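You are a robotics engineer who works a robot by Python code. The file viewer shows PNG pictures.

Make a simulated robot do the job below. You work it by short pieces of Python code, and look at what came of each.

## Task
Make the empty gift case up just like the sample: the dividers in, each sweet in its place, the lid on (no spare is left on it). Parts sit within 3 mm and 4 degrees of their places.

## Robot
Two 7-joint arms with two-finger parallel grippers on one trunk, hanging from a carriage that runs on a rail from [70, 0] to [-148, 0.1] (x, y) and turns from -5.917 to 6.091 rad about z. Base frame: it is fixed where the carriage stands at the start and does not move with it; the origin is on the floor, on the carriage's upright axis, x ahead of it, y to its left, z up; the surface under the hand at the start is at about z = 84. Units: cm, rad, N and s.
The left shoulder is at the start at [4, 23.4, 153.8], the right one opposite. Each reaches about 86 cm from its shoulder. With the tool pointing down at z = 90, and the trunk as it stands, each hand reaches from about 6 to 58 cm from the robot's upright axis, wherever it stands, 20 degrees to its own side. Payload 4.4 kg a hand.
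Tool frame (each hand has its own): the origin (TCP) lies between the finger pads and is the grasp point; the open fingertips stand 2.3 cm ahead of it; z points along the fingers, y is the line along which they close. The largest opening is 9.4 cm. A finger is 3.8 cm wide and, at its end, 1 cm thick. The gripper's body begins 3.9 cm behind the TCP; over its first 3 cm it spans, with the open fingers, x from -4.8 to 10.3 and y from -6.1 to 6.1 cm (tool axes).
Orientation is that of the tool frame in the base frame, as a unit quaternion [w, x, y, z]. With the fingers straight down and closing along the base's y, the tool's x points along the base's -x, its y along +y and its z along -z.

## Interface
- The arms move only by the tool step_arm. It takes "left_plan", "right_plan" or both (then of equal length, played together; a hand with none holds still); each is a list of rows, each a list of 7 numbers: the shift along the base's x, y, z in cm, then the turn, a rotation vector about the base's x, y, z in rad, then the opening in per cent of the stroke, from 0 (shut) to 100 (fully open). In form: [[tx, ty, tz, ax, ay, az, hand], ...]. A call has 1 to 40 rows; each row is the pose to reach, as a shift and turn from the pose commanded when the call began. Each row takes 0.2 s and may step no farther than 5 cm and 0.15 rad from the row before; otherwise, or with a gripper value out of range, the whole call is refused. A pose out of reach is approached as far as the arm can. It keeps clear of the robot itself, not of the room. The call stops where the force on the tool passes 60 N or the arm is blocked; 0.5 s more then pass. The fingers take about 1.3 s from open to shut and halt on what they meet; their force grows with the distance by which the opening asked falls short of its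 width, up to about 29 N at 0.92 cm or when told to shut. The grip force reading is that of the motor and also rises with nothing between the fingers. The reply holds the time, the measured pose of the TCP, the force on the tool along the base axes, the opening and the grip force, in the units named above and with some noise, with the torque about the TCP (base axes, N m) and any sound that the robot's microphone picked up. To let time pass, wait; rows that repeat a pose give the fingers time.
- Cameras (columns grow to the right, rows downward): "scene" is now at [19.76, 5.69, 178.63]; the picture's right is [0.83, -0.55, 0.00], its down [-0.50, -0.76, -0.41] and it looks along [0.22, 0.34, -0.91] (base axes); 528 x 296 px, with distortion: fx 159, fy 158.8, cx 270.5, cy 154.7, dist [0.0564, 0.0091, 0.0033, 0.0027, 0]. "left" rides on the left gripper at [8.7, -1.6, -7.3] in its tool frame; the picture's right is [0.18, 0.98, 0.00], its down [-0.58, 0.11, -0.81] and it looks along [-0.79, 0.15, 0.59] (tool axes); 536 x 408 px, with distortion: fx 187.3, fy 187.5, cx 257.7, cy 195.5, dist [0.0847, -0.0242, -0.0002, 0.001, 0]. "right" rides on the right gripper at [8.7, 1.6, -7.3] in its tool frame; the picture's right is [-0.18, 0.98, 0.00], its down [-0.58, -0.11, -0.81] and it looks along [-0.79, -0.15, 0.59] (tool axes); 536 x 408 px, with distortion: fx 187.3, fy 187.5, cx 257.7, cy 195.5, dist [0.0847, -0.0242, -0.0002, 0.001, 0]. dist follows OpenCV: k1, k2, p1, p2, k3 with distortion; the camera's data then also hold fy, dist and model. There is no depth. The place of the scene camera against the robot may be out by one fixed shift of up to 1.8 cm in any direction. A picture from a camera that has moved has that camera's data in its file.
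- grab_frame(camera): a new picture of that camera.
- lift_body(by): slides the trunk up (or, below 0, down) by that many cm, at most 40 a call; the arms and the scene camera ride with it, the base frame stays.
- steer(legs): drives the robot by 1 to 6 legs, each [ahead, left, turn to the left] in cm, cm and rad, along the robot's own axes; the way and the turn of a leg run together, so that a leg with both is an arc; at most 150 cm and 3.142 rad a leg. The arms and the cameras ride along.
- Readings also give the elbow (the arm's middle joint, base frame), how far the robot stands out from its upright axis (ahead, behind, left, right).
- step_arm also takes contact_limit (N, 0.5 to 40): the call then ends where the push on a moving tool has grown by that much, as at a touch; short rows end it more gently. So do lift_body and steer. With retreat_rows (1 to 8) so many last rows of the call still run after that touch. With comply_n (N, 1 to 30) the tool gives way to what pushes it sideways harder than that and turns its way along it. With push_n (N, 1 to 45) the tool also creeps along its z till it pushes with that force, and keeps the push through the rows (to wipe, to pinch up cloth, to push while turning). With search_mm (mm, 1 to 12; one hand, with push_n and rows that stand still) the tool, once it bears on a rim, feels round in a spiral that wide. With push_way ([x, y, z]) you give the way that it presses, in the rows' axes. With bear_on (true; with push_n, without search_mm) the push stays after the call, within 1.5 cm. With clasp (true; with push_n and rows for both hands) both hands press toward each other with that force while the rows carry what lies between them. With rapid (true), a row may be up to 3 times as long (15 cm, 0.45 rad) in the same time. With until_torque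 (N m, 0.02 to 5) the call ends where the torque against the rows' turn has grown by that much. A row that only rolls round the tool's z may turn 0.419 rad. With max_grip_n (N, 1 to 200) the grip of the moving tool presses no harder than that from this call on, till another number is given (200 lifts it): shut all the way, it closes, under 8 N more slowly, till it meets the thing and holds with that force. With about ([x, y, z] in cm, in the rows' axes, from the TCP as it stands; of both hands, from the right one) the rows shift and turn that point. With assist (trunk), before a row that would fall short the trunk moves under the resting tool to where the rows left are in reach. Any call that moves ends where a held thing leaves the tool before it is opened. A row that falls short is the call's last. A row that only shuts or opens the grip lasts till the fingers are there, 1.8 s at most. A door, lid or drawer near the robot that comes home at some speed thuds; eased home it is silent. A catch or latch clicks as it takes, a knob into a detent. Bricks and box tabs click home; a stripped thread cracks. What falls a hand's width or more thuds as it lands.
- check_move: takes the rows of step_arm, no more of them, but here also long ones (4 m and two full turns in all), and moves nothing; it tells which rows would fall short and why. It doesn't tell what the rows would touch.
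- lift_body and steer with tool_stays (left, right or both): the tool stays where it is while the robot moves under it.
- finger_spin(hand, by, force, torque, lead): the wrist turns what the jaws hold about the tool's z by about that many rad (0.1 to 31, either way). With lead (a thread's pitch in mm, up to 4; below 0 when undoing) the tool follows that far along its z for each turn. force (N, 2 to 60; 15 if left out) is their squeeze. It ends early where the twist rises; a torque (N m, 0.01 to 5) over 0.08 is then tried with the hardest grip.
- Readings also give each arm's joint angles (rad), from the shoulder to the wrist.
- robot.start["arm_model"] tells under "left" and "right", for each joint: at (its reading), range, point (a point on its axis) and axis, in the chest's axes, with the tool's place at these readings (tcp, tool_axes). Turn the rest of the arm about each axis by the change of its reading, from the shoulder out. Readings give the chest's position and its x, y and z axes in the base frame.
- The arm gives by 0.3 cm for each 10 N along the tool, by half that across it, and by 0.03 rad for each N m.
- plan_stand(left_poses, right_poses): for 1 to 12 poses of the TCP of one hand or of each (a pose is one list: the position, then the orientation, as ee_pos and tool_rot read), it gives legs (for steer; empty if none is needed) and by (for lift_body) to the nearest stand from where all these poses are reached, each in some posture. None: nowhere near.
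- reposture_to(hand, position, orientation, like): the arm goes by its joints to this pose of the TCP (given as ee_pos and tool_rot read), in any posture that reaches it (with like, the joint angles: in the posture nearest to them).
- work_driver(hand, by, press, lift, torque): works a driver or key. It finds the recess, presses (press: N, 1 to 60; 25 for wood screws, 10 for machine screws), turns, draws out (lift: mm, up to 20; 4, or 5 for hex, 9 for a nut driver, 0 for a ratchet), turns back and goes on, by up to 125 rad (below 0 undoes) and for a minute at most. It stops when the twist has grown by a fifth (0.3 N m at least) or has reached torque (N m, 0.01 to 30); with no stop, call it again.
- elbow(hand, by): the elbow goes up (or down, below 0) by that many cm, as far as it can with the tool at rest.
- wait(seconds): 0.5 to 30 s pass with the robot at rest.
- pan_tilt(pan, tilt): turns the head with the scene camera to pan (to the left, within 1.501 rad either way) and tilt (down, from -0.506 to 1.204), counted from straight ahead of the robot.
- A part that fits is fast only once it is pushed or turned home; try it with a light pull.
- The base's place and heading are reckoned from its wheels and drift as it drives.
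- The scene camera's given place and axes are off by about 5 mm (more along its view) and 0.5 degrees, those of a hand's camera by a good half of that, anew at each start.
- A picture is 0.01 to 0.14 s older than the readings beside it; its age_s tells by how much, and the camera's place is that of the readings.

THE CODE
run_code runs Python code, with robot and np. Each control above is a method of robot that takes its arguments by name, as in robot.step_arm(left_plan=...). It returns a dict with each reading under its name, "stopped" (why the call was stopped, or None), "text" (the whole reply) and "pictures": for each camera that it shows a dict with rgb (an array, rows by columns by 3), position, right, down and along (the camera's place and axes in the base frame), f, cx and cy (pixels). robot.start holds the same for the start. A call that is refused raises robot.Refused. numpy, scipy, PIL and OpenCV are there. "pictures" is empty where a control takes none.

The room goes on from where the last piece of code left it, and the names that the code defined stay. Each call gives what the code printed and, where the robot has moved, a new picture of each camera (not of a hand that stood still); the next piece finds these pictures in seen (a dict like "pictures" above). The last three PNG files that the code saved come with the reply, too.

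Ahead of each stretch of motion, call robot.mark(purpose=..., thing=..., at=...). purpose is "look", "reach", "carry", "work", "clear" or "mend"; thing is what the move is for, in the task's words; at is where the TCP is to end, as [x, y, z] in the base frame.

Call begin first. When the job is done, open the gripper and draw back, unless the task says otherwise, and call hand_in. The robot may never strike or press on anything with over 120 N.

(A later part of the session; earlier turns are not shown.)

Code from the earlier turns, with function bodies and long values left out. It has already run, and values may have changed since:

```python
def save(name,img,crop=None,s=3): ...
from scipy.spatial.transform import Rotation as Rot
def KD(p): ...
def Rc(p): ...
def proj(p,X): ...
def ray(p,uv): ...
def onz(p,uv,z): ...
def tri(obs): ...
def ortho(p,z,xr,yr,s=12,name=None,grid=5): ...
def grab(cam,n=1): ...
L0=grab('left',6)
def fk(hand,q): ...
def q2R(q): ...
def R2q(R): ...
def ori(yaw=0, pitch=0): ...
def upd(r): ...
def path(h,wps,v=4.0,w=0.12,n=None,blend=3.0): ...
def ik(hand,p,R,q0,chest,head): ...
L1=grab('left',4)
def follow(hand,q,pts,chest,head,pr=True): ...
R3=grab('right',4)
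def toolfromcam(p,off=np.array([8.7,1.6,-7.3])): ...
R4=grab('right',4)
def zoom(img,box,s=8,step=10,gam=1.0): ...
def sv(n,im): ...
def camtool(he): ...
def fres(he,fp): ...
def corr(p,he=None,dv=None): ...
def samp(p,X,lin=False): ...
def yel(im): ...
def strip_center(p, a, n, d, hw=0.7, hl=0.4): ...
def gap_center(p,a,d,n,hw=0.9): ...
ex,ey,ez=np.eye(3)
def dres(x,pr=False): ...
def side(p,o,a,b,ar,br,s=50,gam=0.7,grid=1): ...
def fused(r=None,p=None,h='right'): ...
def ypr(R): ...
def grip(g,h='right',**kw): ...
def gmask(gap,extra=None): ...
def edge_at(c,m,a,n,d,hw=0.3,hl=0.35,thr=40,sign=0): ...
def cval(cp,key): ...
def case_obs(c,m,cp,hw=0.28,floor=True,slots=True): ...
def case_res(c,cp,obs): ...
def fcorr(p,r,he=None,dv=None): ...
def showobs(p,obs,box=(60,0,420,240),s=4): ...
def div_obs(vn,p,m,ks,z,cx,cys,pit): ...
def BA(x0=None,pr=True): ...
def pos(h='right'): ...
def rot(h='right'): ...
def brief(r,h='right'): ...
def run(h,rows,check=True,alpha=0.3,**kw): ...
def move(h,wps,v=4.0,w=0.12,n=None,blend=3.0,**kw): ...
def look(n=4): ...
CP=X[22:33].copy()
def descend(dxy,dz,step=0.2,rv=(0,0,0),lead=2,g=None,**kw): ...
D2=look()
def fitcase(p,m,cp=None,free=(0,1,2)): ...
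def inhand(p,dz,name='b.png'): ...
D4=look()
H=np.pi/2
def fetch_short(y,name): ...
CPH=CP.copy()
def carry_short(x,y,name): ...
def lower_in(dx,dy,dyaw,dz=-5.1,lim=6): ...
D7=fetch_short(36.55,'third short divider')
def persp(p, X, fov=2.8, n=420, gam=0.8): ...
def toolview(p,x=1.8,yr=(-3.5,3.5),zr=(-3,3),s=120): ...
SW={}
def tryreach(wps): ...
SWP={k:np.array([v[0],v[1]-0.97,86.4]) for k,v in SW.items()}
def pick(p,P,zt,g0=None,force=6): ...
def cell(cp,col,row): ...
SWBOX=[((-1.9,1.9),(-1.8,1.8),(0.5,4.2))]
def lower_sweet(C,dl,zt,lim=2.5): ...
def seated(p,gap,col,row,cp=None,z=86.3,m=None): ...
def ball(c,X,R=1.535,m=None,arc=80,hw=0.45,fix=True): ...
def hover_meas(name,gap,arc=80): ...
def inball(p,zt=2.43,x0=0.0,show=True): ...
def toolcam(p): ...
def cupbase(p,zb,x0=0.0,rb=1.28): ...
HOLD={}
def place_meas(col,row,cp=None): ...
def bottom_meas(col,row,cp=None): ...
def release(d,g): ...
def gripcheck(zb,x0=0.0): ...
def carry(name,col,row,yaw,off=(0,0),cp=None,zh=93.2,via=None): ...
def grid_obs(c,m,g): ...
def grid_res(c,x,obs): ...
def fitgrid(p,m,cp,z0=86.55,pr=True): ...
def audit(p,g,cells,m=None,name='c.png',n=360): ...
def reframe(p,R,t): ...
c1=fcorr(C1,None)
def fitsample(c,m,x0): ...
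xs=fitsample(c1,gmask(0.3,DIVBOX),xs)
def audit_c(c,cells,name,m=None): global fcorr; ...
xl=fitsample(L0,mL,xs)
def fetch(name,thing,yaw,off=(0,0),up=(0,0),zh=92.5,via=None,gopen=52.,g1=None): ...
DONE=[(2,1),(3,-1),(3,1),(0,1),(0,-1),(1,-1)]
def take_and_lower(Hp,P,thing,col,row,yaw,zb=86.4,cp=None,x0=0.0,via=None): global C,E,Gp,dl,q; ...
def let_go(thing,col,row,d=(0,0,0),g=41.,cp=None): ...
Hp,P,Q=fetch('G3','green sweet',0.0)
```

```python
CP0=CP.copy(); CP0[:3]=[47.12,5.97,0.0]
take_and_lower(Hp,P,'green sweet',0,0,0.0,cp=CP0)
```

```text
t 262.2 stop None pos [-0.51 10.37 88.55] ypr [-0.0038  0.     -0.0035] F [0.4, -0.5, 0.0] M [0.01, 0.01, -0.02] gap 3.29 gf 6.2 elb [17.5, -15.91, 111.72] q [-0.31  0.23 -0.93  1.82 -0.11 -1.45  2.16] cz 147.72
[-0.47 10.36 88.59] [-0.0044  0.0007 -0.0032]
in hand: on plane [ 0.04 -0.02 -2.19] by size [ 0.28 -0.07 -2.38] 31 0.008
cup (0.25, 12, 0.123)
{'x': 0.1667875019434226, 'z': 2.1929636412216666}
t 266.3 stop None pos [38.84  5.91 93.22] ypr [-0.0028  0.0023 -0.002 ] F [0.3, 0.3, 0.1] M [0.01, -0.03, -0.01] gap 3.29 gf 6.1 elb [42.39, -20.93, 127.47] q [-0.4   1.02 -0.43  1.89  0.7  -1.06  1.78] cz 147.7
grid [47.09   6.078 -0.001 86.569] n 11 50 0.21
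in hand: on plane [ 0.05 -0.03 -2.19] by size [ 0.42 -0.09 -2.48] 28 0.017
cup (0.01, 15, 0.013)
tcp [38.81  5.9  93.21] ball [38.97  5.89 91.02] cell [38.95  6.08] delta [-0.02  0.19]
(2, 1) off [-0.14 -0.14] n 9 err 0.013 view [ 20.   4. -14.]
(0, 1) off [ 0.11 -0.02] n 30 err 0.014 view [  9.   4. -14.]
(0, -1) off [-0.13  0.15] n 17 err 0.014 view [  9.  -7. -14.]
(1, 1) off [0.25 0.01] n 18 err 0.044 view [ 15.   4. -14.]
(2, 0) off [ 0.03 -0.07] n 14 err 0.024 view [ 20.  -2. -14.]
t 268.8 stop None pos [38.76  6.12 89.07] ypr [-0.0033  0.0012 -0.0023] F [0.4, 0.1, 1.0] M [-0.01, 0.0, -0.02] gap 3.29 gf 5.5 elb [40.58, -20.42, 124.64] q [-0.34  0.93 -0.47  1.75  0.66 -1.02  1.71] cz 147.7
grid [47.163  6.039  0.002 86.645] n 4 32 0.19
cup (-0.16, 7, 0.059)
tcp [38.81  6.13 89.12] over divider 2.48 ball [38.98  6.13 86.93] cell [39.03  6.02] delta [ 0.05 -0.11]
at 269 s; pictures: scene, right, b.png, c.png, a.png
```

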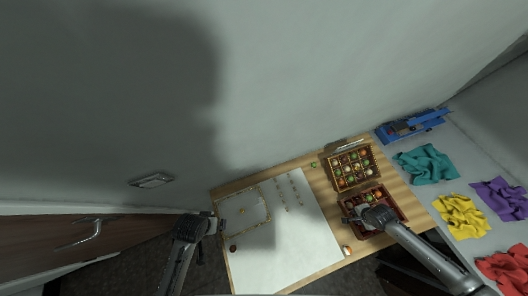

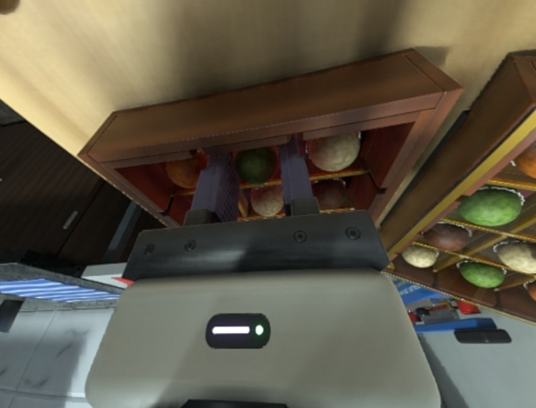

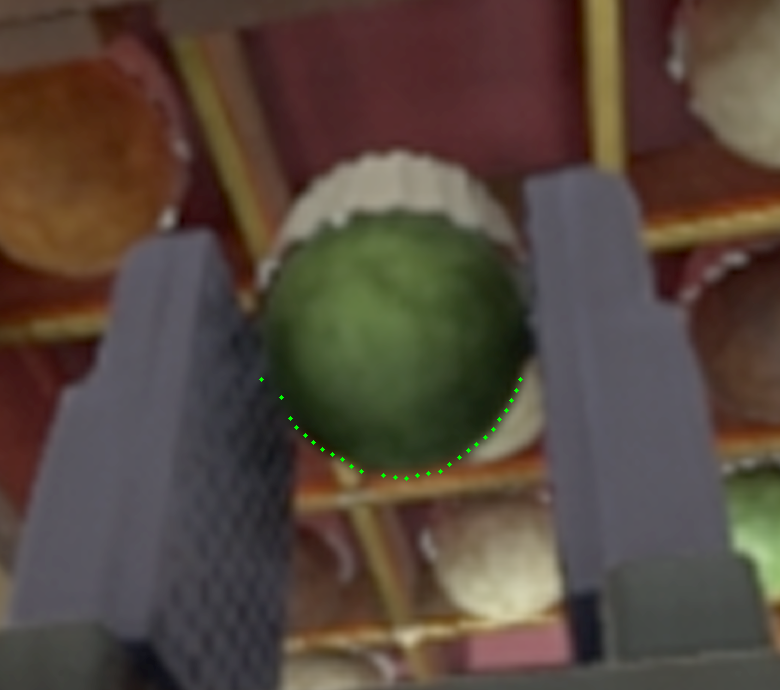

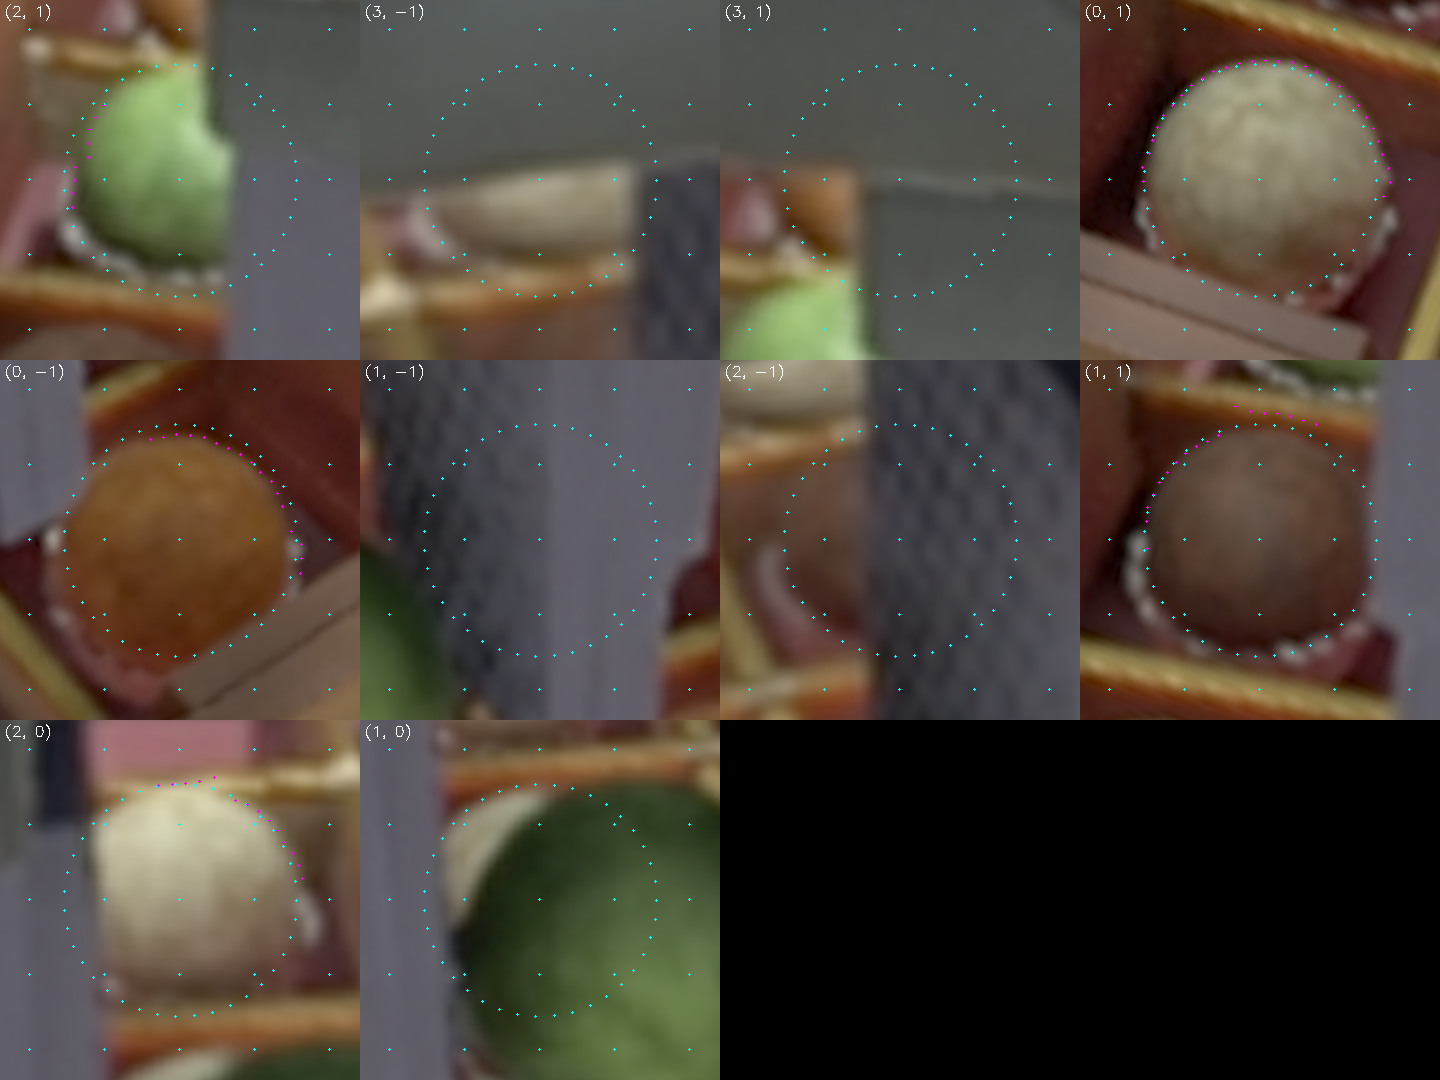

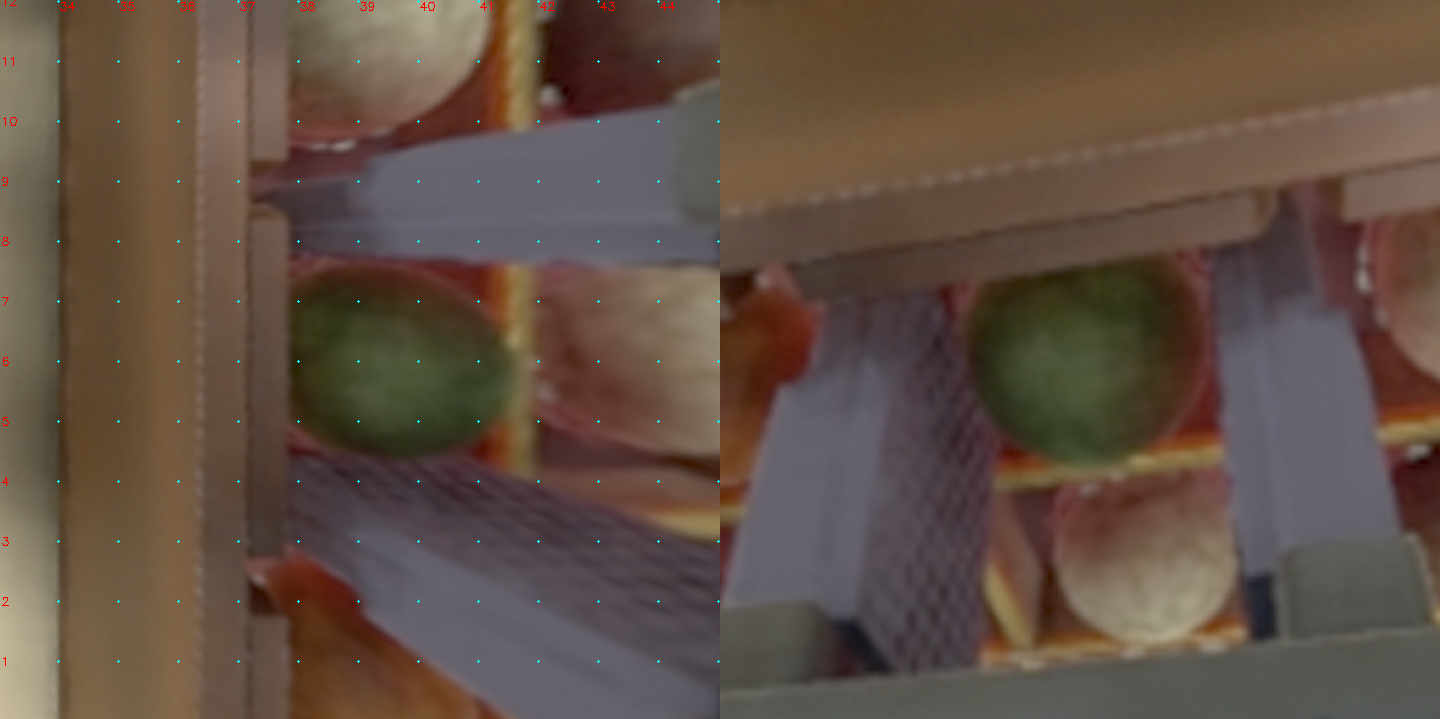

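```python
E3,gg=let_go('green sweet',0,0,(0.15,-0.09,0.05),cp=CP0)
# sample's box corners in the base frame
Rs=Rot.from_rotvec([0.421,0,0]); ts=xs[3:]
for sx in(-1,):
    for sy in(-1,1):
        for z in(-2.45,2.3): print(sx,sy,z,(Rs.apply([sx*12.07,sy*9.32,z])+ts).round(2))
for p in (R3,R4,D2,D4,D7):
    c=fcorr(p,None); b=ball(c,[32.6,36.9,85.7],m=gmask(3.3),hw=0.8)
    if b: print(onz(c,b['uv'],85.7).round(2),b['n'],round(b['err'],3))
b=ball(L1,[32.6,36.9,85.5],hw=0.8,arc=120); print('L1',onz(L1,b['uv'],85.3).round(2)); print('S',SW['G4'])
S4=grab('scene',6); Lx=grab('left',4)
sv('a.png',zoom(S4['rgb'],(330,185,410,260),12,step=0)); sv('b.png',side(L1,(0,0,94),ex,ey,(26,50),(24,46),40))
```

```text
t 269.8 stop None pos [38.93  5.97 89.06] ypr [-0.0032  0.0015 -0.0029] F [0.7, 0.6, -0.1] M [0.01, -0.01, 0.02] gap 3.89 gf 0.0 elb [40.28, -19.97, 124.74] q [-0.34  0.93 -0.47  1.75  0.67 -1.01  1.71] cz 147.7
grid [47.146  6.033  0.001 86.62 ] n 4 29 0.09
(0, 0) off [-0.06 -0.06] n 25 err 0.011 view [  9.  -2. -10.]
-1 -1 -2.45 [36.4  20.1  84.52]
-1 -1 2.3 [36.4  18.16 88.86]
-1 1 -2.45 [36.4  37.12 92.14]
-1 1 2.3 [36.4  35.18 96.47]
[32.73 36.73 85.7 ] 31 0.021
[32.47 36.64 85.7 ] 30 0.032
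[32.47 36.65 85.7 ] 24 0.024
L1 [32.12 37.04 85.3 ]
S [32.65046662 38.01054555 86.3       ]
at 270 s; pictures: scene, right, c.png, a.png, b.png
```

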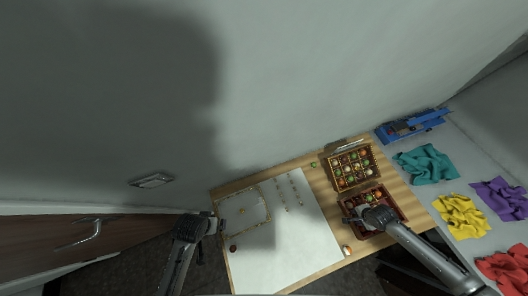

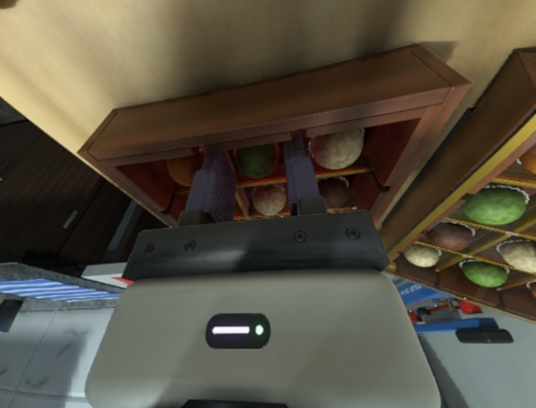

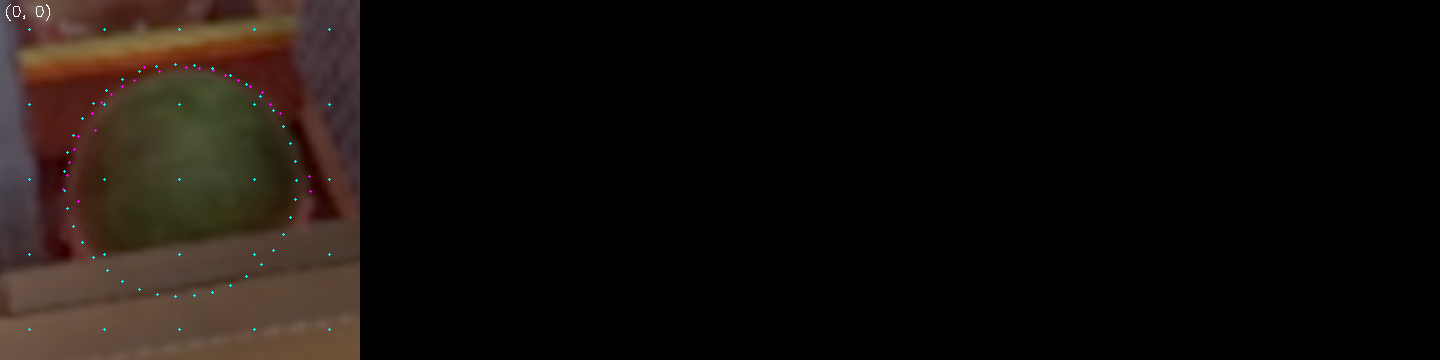

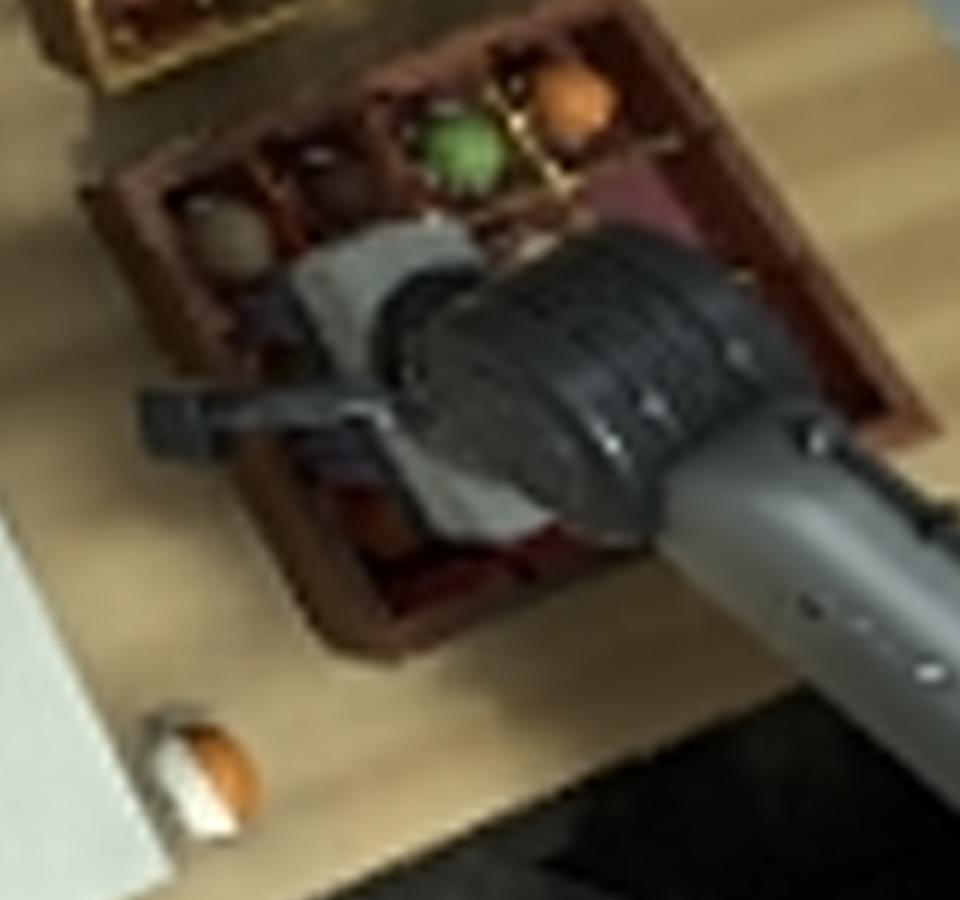

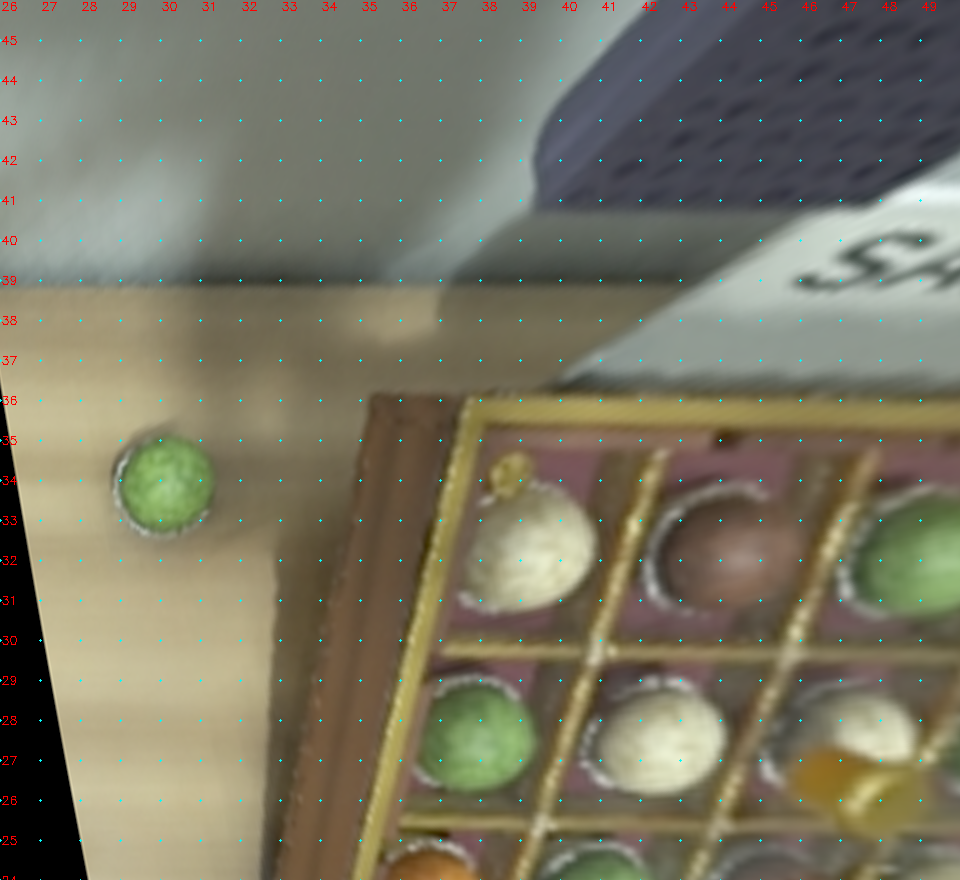

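```python
SWP['G4']=np.array([32.5,36.7,85.62]); PT=0.07; RP=ori(0,PT)
OFFG=RP.apply([-1.0,0,2.17]); print(OFFG, RP.apply([-4.8,0,-3.9]))
t=SWP['G4']-OFFG; p=pos()
robot.mark(purpose='reach',thing='green sweet',at=[float(x) for x in t])
rows=path('right',[((p[0],p[1],93.2),ori(0)),((p[0]-3.5,p[1]+3,95),ori(0)),((29.5,22,95.5),ori(0,PT/2)),((30.3,34,95),RP),((t[0]-0.2,t[1],93.0),RP)],v=3.2,blend=1.8)
for i,r_ in enumerate(rows): r_[6]=41. if i<4 else 52.
run('right',rows)
Hp,P,Q=hover_meas('G4',4.9)
sv('b.png',side(fcorr(Hp,None),(0,0,92.14),ex,ey,(28,44),(24,44),45))
```

```text
[ 1.14932698  0.         -2.09474282] [4.5154677  0.         4.22617457]
t 273.3 stop None pos [31.15 36.72 93.02] ypr [ 0.0013 -0.07   -0.002 ] F [0.5, -0.4, 0.0] M [-0.03, 0.02, -0.02] gap 4.88 gf 0.1 elb [32.66, 4.92, 116.04] q [ 0.38  0.4  -0.68  1.35  0.48 -1.46  1.71] cz 147.79
G4 on plane [32.69 36.75 85.62] by size [32.84 36.72 85.47] n 29 err 0.012 tcp [31.18 36.71 93.04]
at 273 s; pictures: scene, right, a.png, b.png
```

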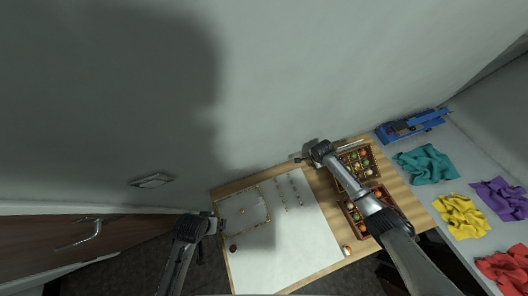

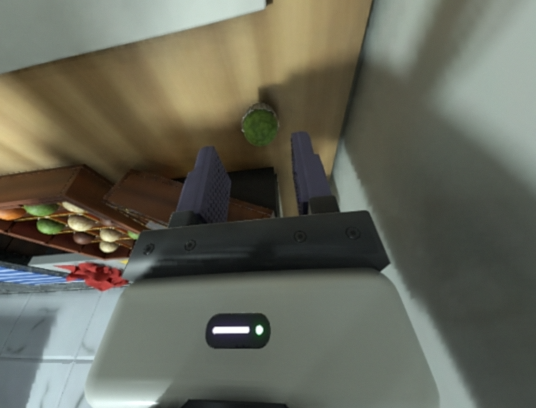

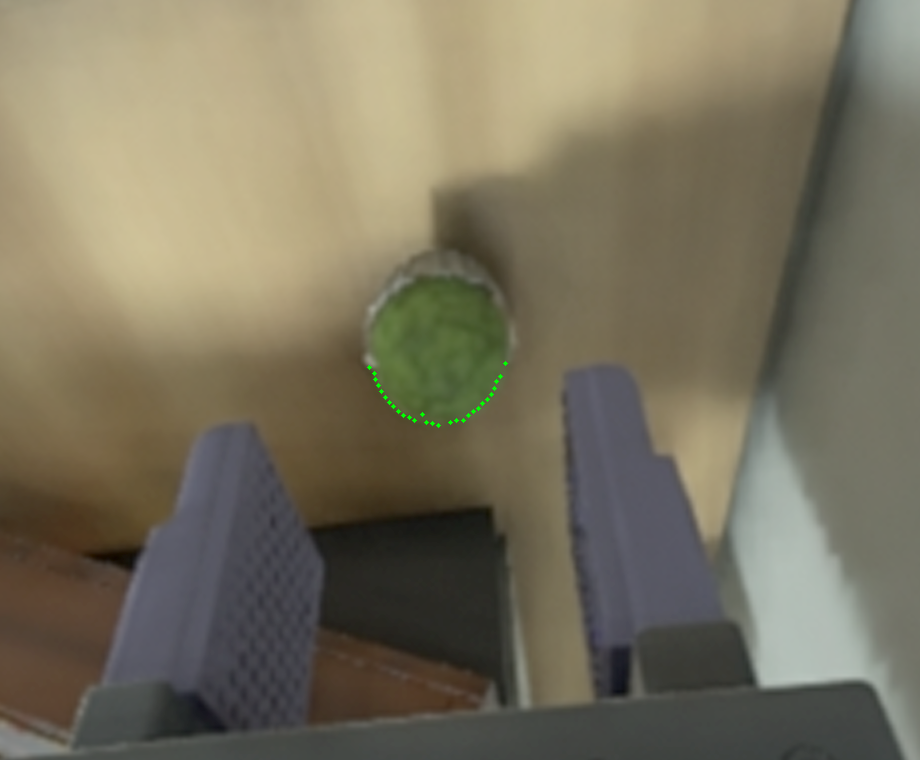

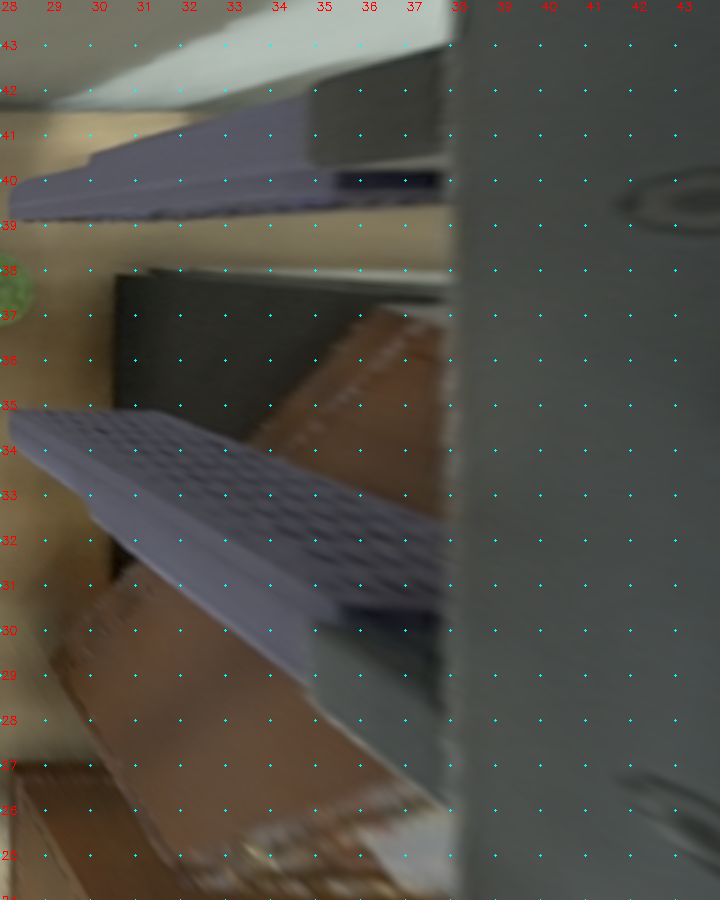

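```python
d=np.array([P[0]-1.15-Hp['ft'][0],P[1]-Hp['ft'][1],87.68-Hp['ft'][2]])
rows=[[float(d[0]*min(1,(i+1)/4)),float(d[1]*min(1,(i+1)/4)),float(d[2]*(i+1)/12),0,0,0,52.] for i in range(12)]
r=run('right',rows,contact_limit=3)
if not r['stopped']:
    Bq=look(); c=fcorr(Bq,None); b=ball(c,[P[0],P[1],85.62],m=gmask(4.9)); print(Bq['ft'],onz(c,b['uv'],85.62),b['n'],b['err'])
    c0=fcorr(Hp,None); b0=ball(c0,[P[0],P[1],85.62],m=gmask(4.9)); print(tri([(c0,b0['uv']),(c,b['uv'])]))
    run('right',[[0,0,0,0,0,0,0.]],max_grip_n=7)
    Gp=look(); print(Gp['ft']); inball(Gp,2.15,1.0); print(cupbase(Gp,3.95,1.0))
```

```text
t 276.0 stop None pos [31.68 36.64 87.59] ypr [-0.0002 -0.0702 -0.0025] F [0.3, -0.3, -0.8] M [-0.02, -0.05, 0.02] gap 4.88 gf 0.1 elb [30.91, 6.1, 115.61] q [ 0.39  0.34 -0.69  1.14  0.45 -1.3   1.66] cz 147.79
[31.66891992 36.67577495 87.64268017] [32.41299664 36.88127421 85.62      ] 31 0.013968592963584627
(array([33.30609258, 36.69342422, 84.85217056]), [array([ 0.5, -0. ]), array([-0.5,  0. ])])
t 277.8 stop None pos [31.66 36.65 87.6 ] ypr [-0.0002 -0.0702 -0.0025] F [0.1, 0.4, 0.1] M [0.01, 0.02, 0.03] gap 3.27 gf 5.2 elb [30.91, 6.1, 115.61] q [ 0.39  0.34 -0.69  1.14  0.45 -1.3   1.66] cz 147.79
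[31.64984776 36.68786035 87.65012322]
in hand: on plane [ 0.81  0.03 -2.15] by size [ 0.9   0.01 -2.21] 30 0.021
(0.95, 15, 0.02)
at 278 s; pictures: scene, right, b.png
```

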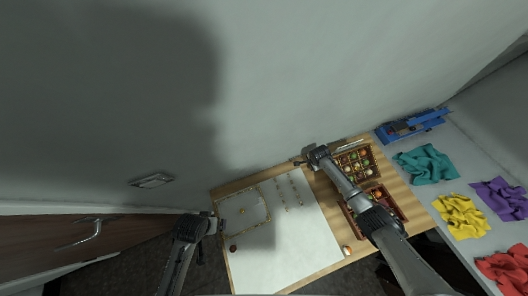

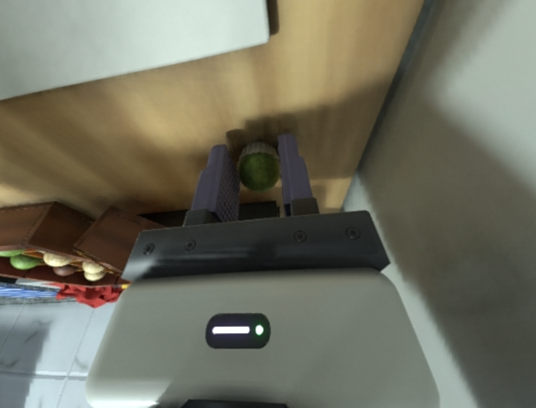

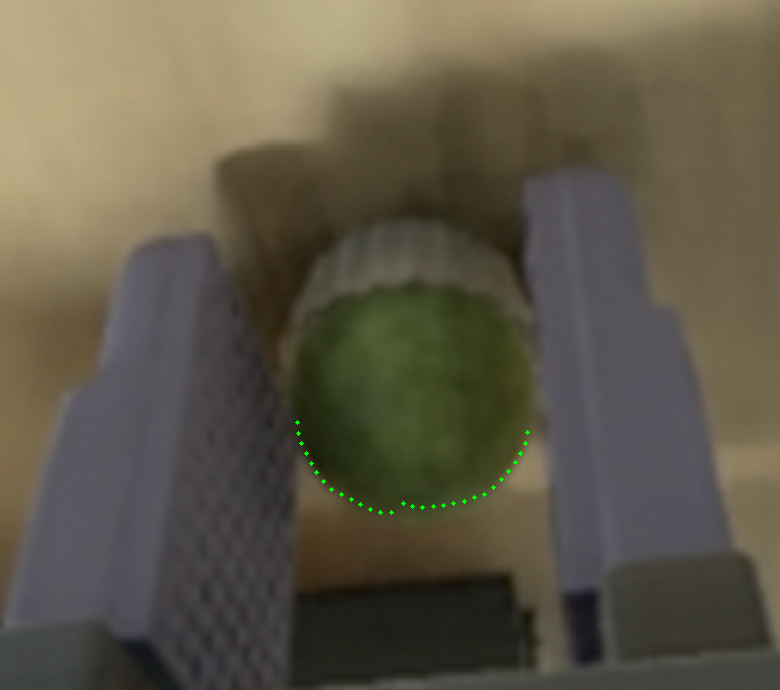

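```python
HOLD.update(x=0.97,z=2.22)
p=pos(); t=cell(CP0,3,0)-RP.apply([-HOLD['x'],0,HOLD['z']])[:2]
robot.mark(purpose='carry',thing='green sweet',at=[float(t[0]),float(t[1]),89.2])
rows=[[-0.03,0,0.3,0,0,0,0.]]+path('right',[((p[0]-0.5,p[1],93.3),RP),((30.3,31,94.8),RP),((31.5,15,94.8),RP),((49,6.5,94.8),RP),((t[0],t[1],93.3),RP)],v=3.0,blend=2.0)
r=run('right',rows)
C,q,dl=place_meas(3,0,CP0); audit(C,q,DONE,m=gmask(3.3,SWBOX))
sv('a.png',side(toolcam(C),(0,0,-4.02),ex,ey,(-2,3),(-2.5,2.5),140,grid=0.5))
```

```text
t 282.5 stop None pos [54.02  5.98 93.35] ypr [ 0.0019 -0.0704  0.0025] F [0.7, -0.3, 0.1] M [-0.01, -0.01, -0.01] gap 3.26 gf 4.7 elb [45.3, -18.44, 129.87] q [-0.26  1.11 -0.39  1.54  0.95 -0.93  1.42] cz 147.65
grid [47.101  5.992 -0.001 86.561] n 32 33 0.19
in hand: on plane [ 0.94  0.   -2.22] by size [ 1.34 -0.07 -2.52] 31 0.013
cup (0.91, 15, 0.016)
tcp [54.01  6.01 93.38] ball [55.14  6.02 91.23] cell [55.24  5.98] delta [ 0.1  -0.04]
(2, 1) off [ 0.09 -0.12] n 28 err 0.017 view [  5.   4. -14.]
(3, -1) off [ 0.04 -0.01] n 18 err 0.013 view [ 11.  -7. -14.]
(3, 1) off [-0.06  0.19] n 30 err 0.018 view [ 11.   4. -14.]
(2, -1) off [0.05 0.13] n 29 err 0.016 view [  5.  -7. -14.]
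(2, 0) off [ 0.07 -0.06] n 30 err 0.016 view [  5.  -2. -14.]
at 282 s; pictures: scene, right, b.png, c.png, a.png
```

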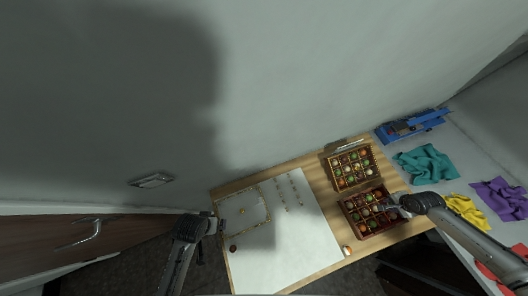

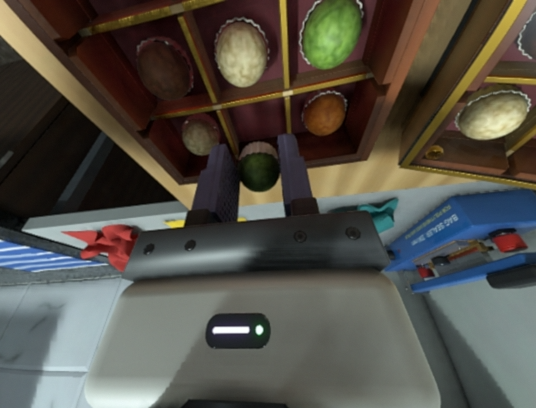

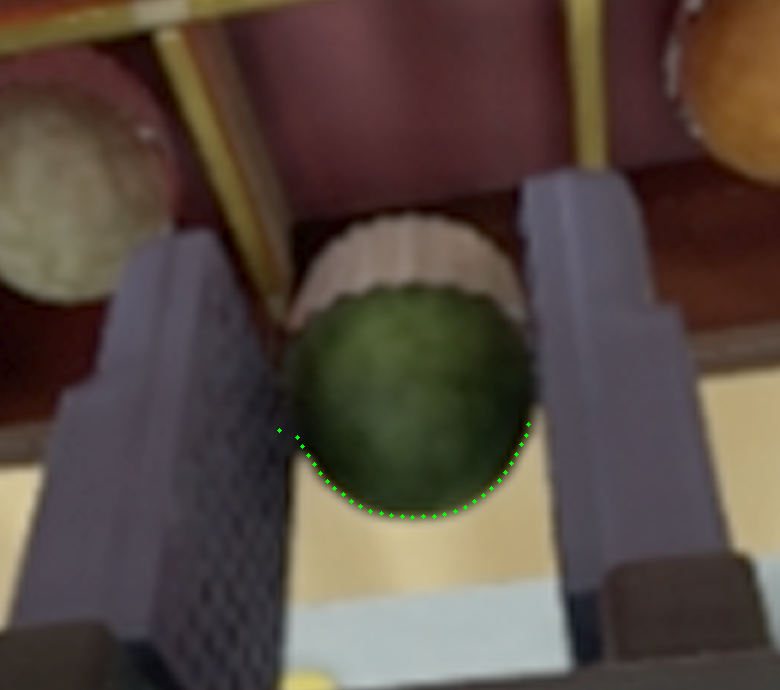

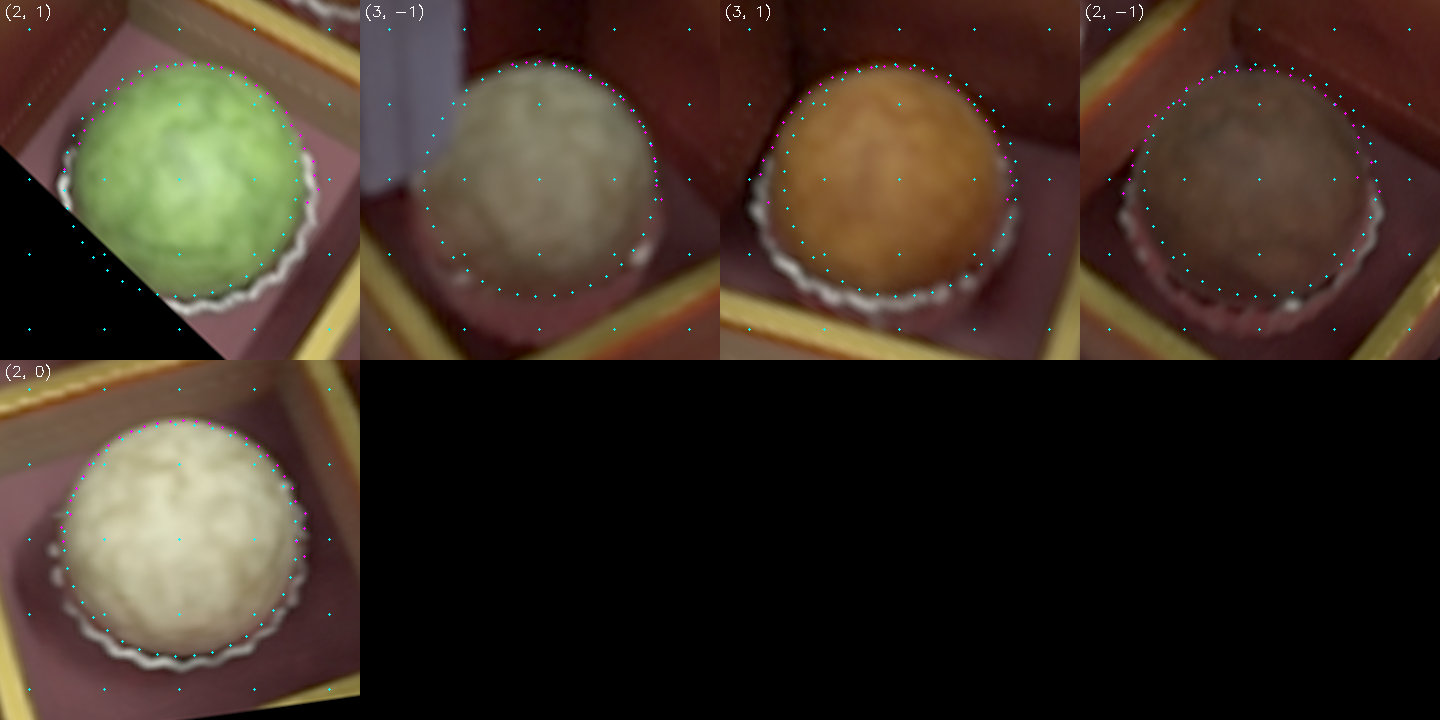

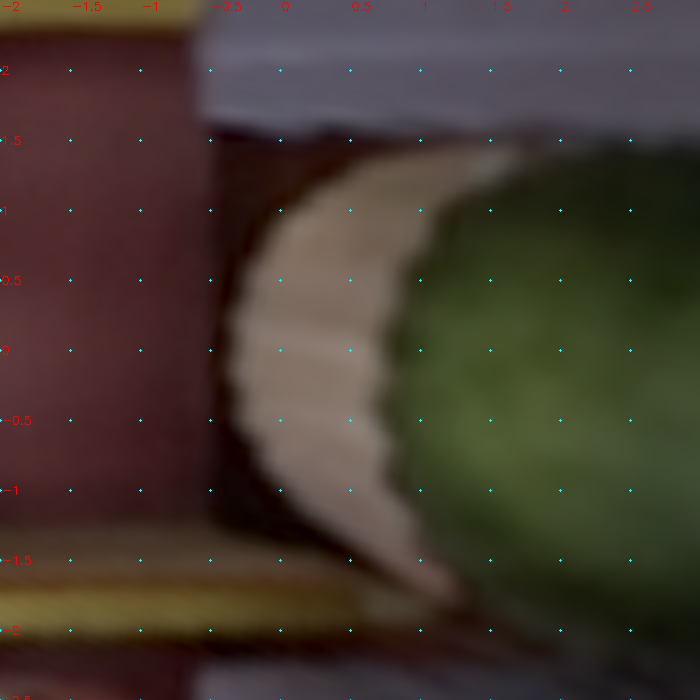

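```python
r=lower_sweet(C,dl,89.22)
E,q,dl=bottom_meas(3,0,CP0)
```

```text
t 285.5 stop stopped in row 11 (right hand): the force on the tool changed by as much as was asked; the commanded pose now lies on the row's line, as far along as the tool got pos [54.14  5.97 89.21] ypr [ 0.002  -0.0708  0.002 ] F [0.0, 1.0, 0.7] M [-0.04, 0.0, 0.03] gap 3.26 gf 4.5 elb [43.64, -17.32, 126.41] q [-0.19  1.01 -0.43  1.4   0.92 -0.9   1.34] cz 147.65
   > stopped in row 11 (right hand): the force on the tool changed by as much as was asked; the commanded pose now lies on the row's line, as far along as the tool got
grid [47.079  6.026 -0.001 86.611] n 27 35 0.29
cup (0.8, 15, 0.071)
tcp [54.13  5.99 89.22] over divider 2.61 ball [55.26  6.   87.07] cell [55.22  6.02] delta [-0.04  0.02]
at 286 s; pictures: scene, right, a.png
```

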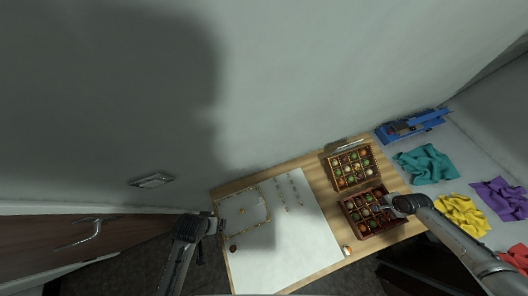

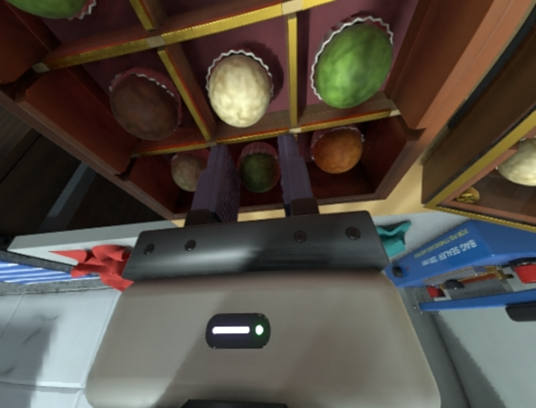

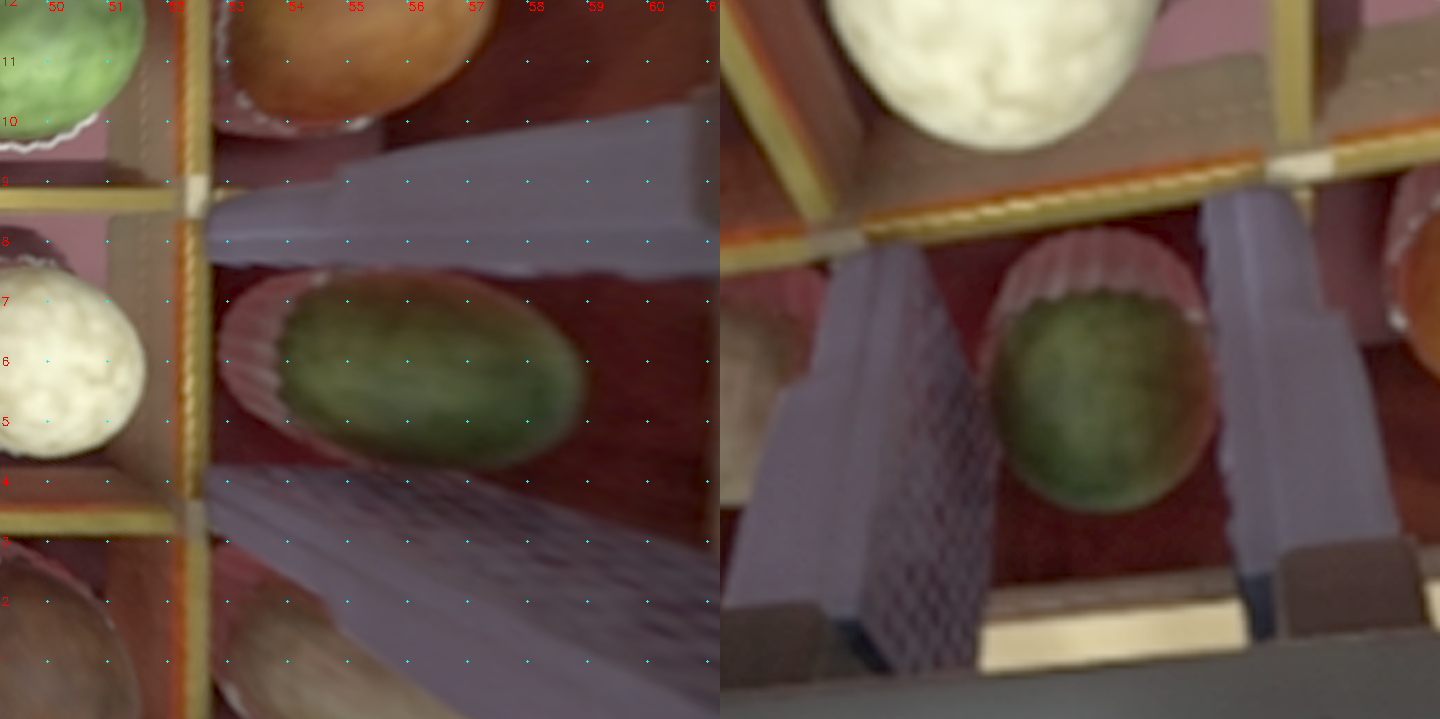

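```python
E3,gg=let_go('green sweet',3,0,(0,0,0),cp=CP0)
cs=reframe(c1,Rot.from_rotvec(xs[:3]),xs[3:])
Lx=grab('left',6)
sv('a.png',np.hstack([persp(cs,[0,0,3.0],fov=2.5,n=480),persp(reframe(L0,Rot.from_rotvec(xl[:3]),xl[3:]),[0,0,3.0],fov=2.5,n=480),persp(cs,[10.0,7.2,1.7],fov=2.5,n=480)]))
sv('b.png',side(Lx,(0,0,85.9),ex,ey,(-28,3),(16,42),45))
```

```text
t 286.1 stop None pos [54.14  5.96 89.21] ypr [ 0.002  -0.0708  0.002 ] F [0.3, 0.1, 0.2] M [0.03, 0.0, -0.03] gap 3.85 gf 0.0 elb [43.64, -17.32, 126.41] q [-0.19  1.01 -0.43  1.4   0.92 -0.9   1.34] cz 147.65
grid [47.08   6.016 -0.001 86.601] n 26 34 0.26
(3, 0) off [ 0.14 -0.03] n 29 err 0.014 view [ 11.  -2. -10.]
at 286 s; pictures: scene, right, c.png, a.png, b.png
```

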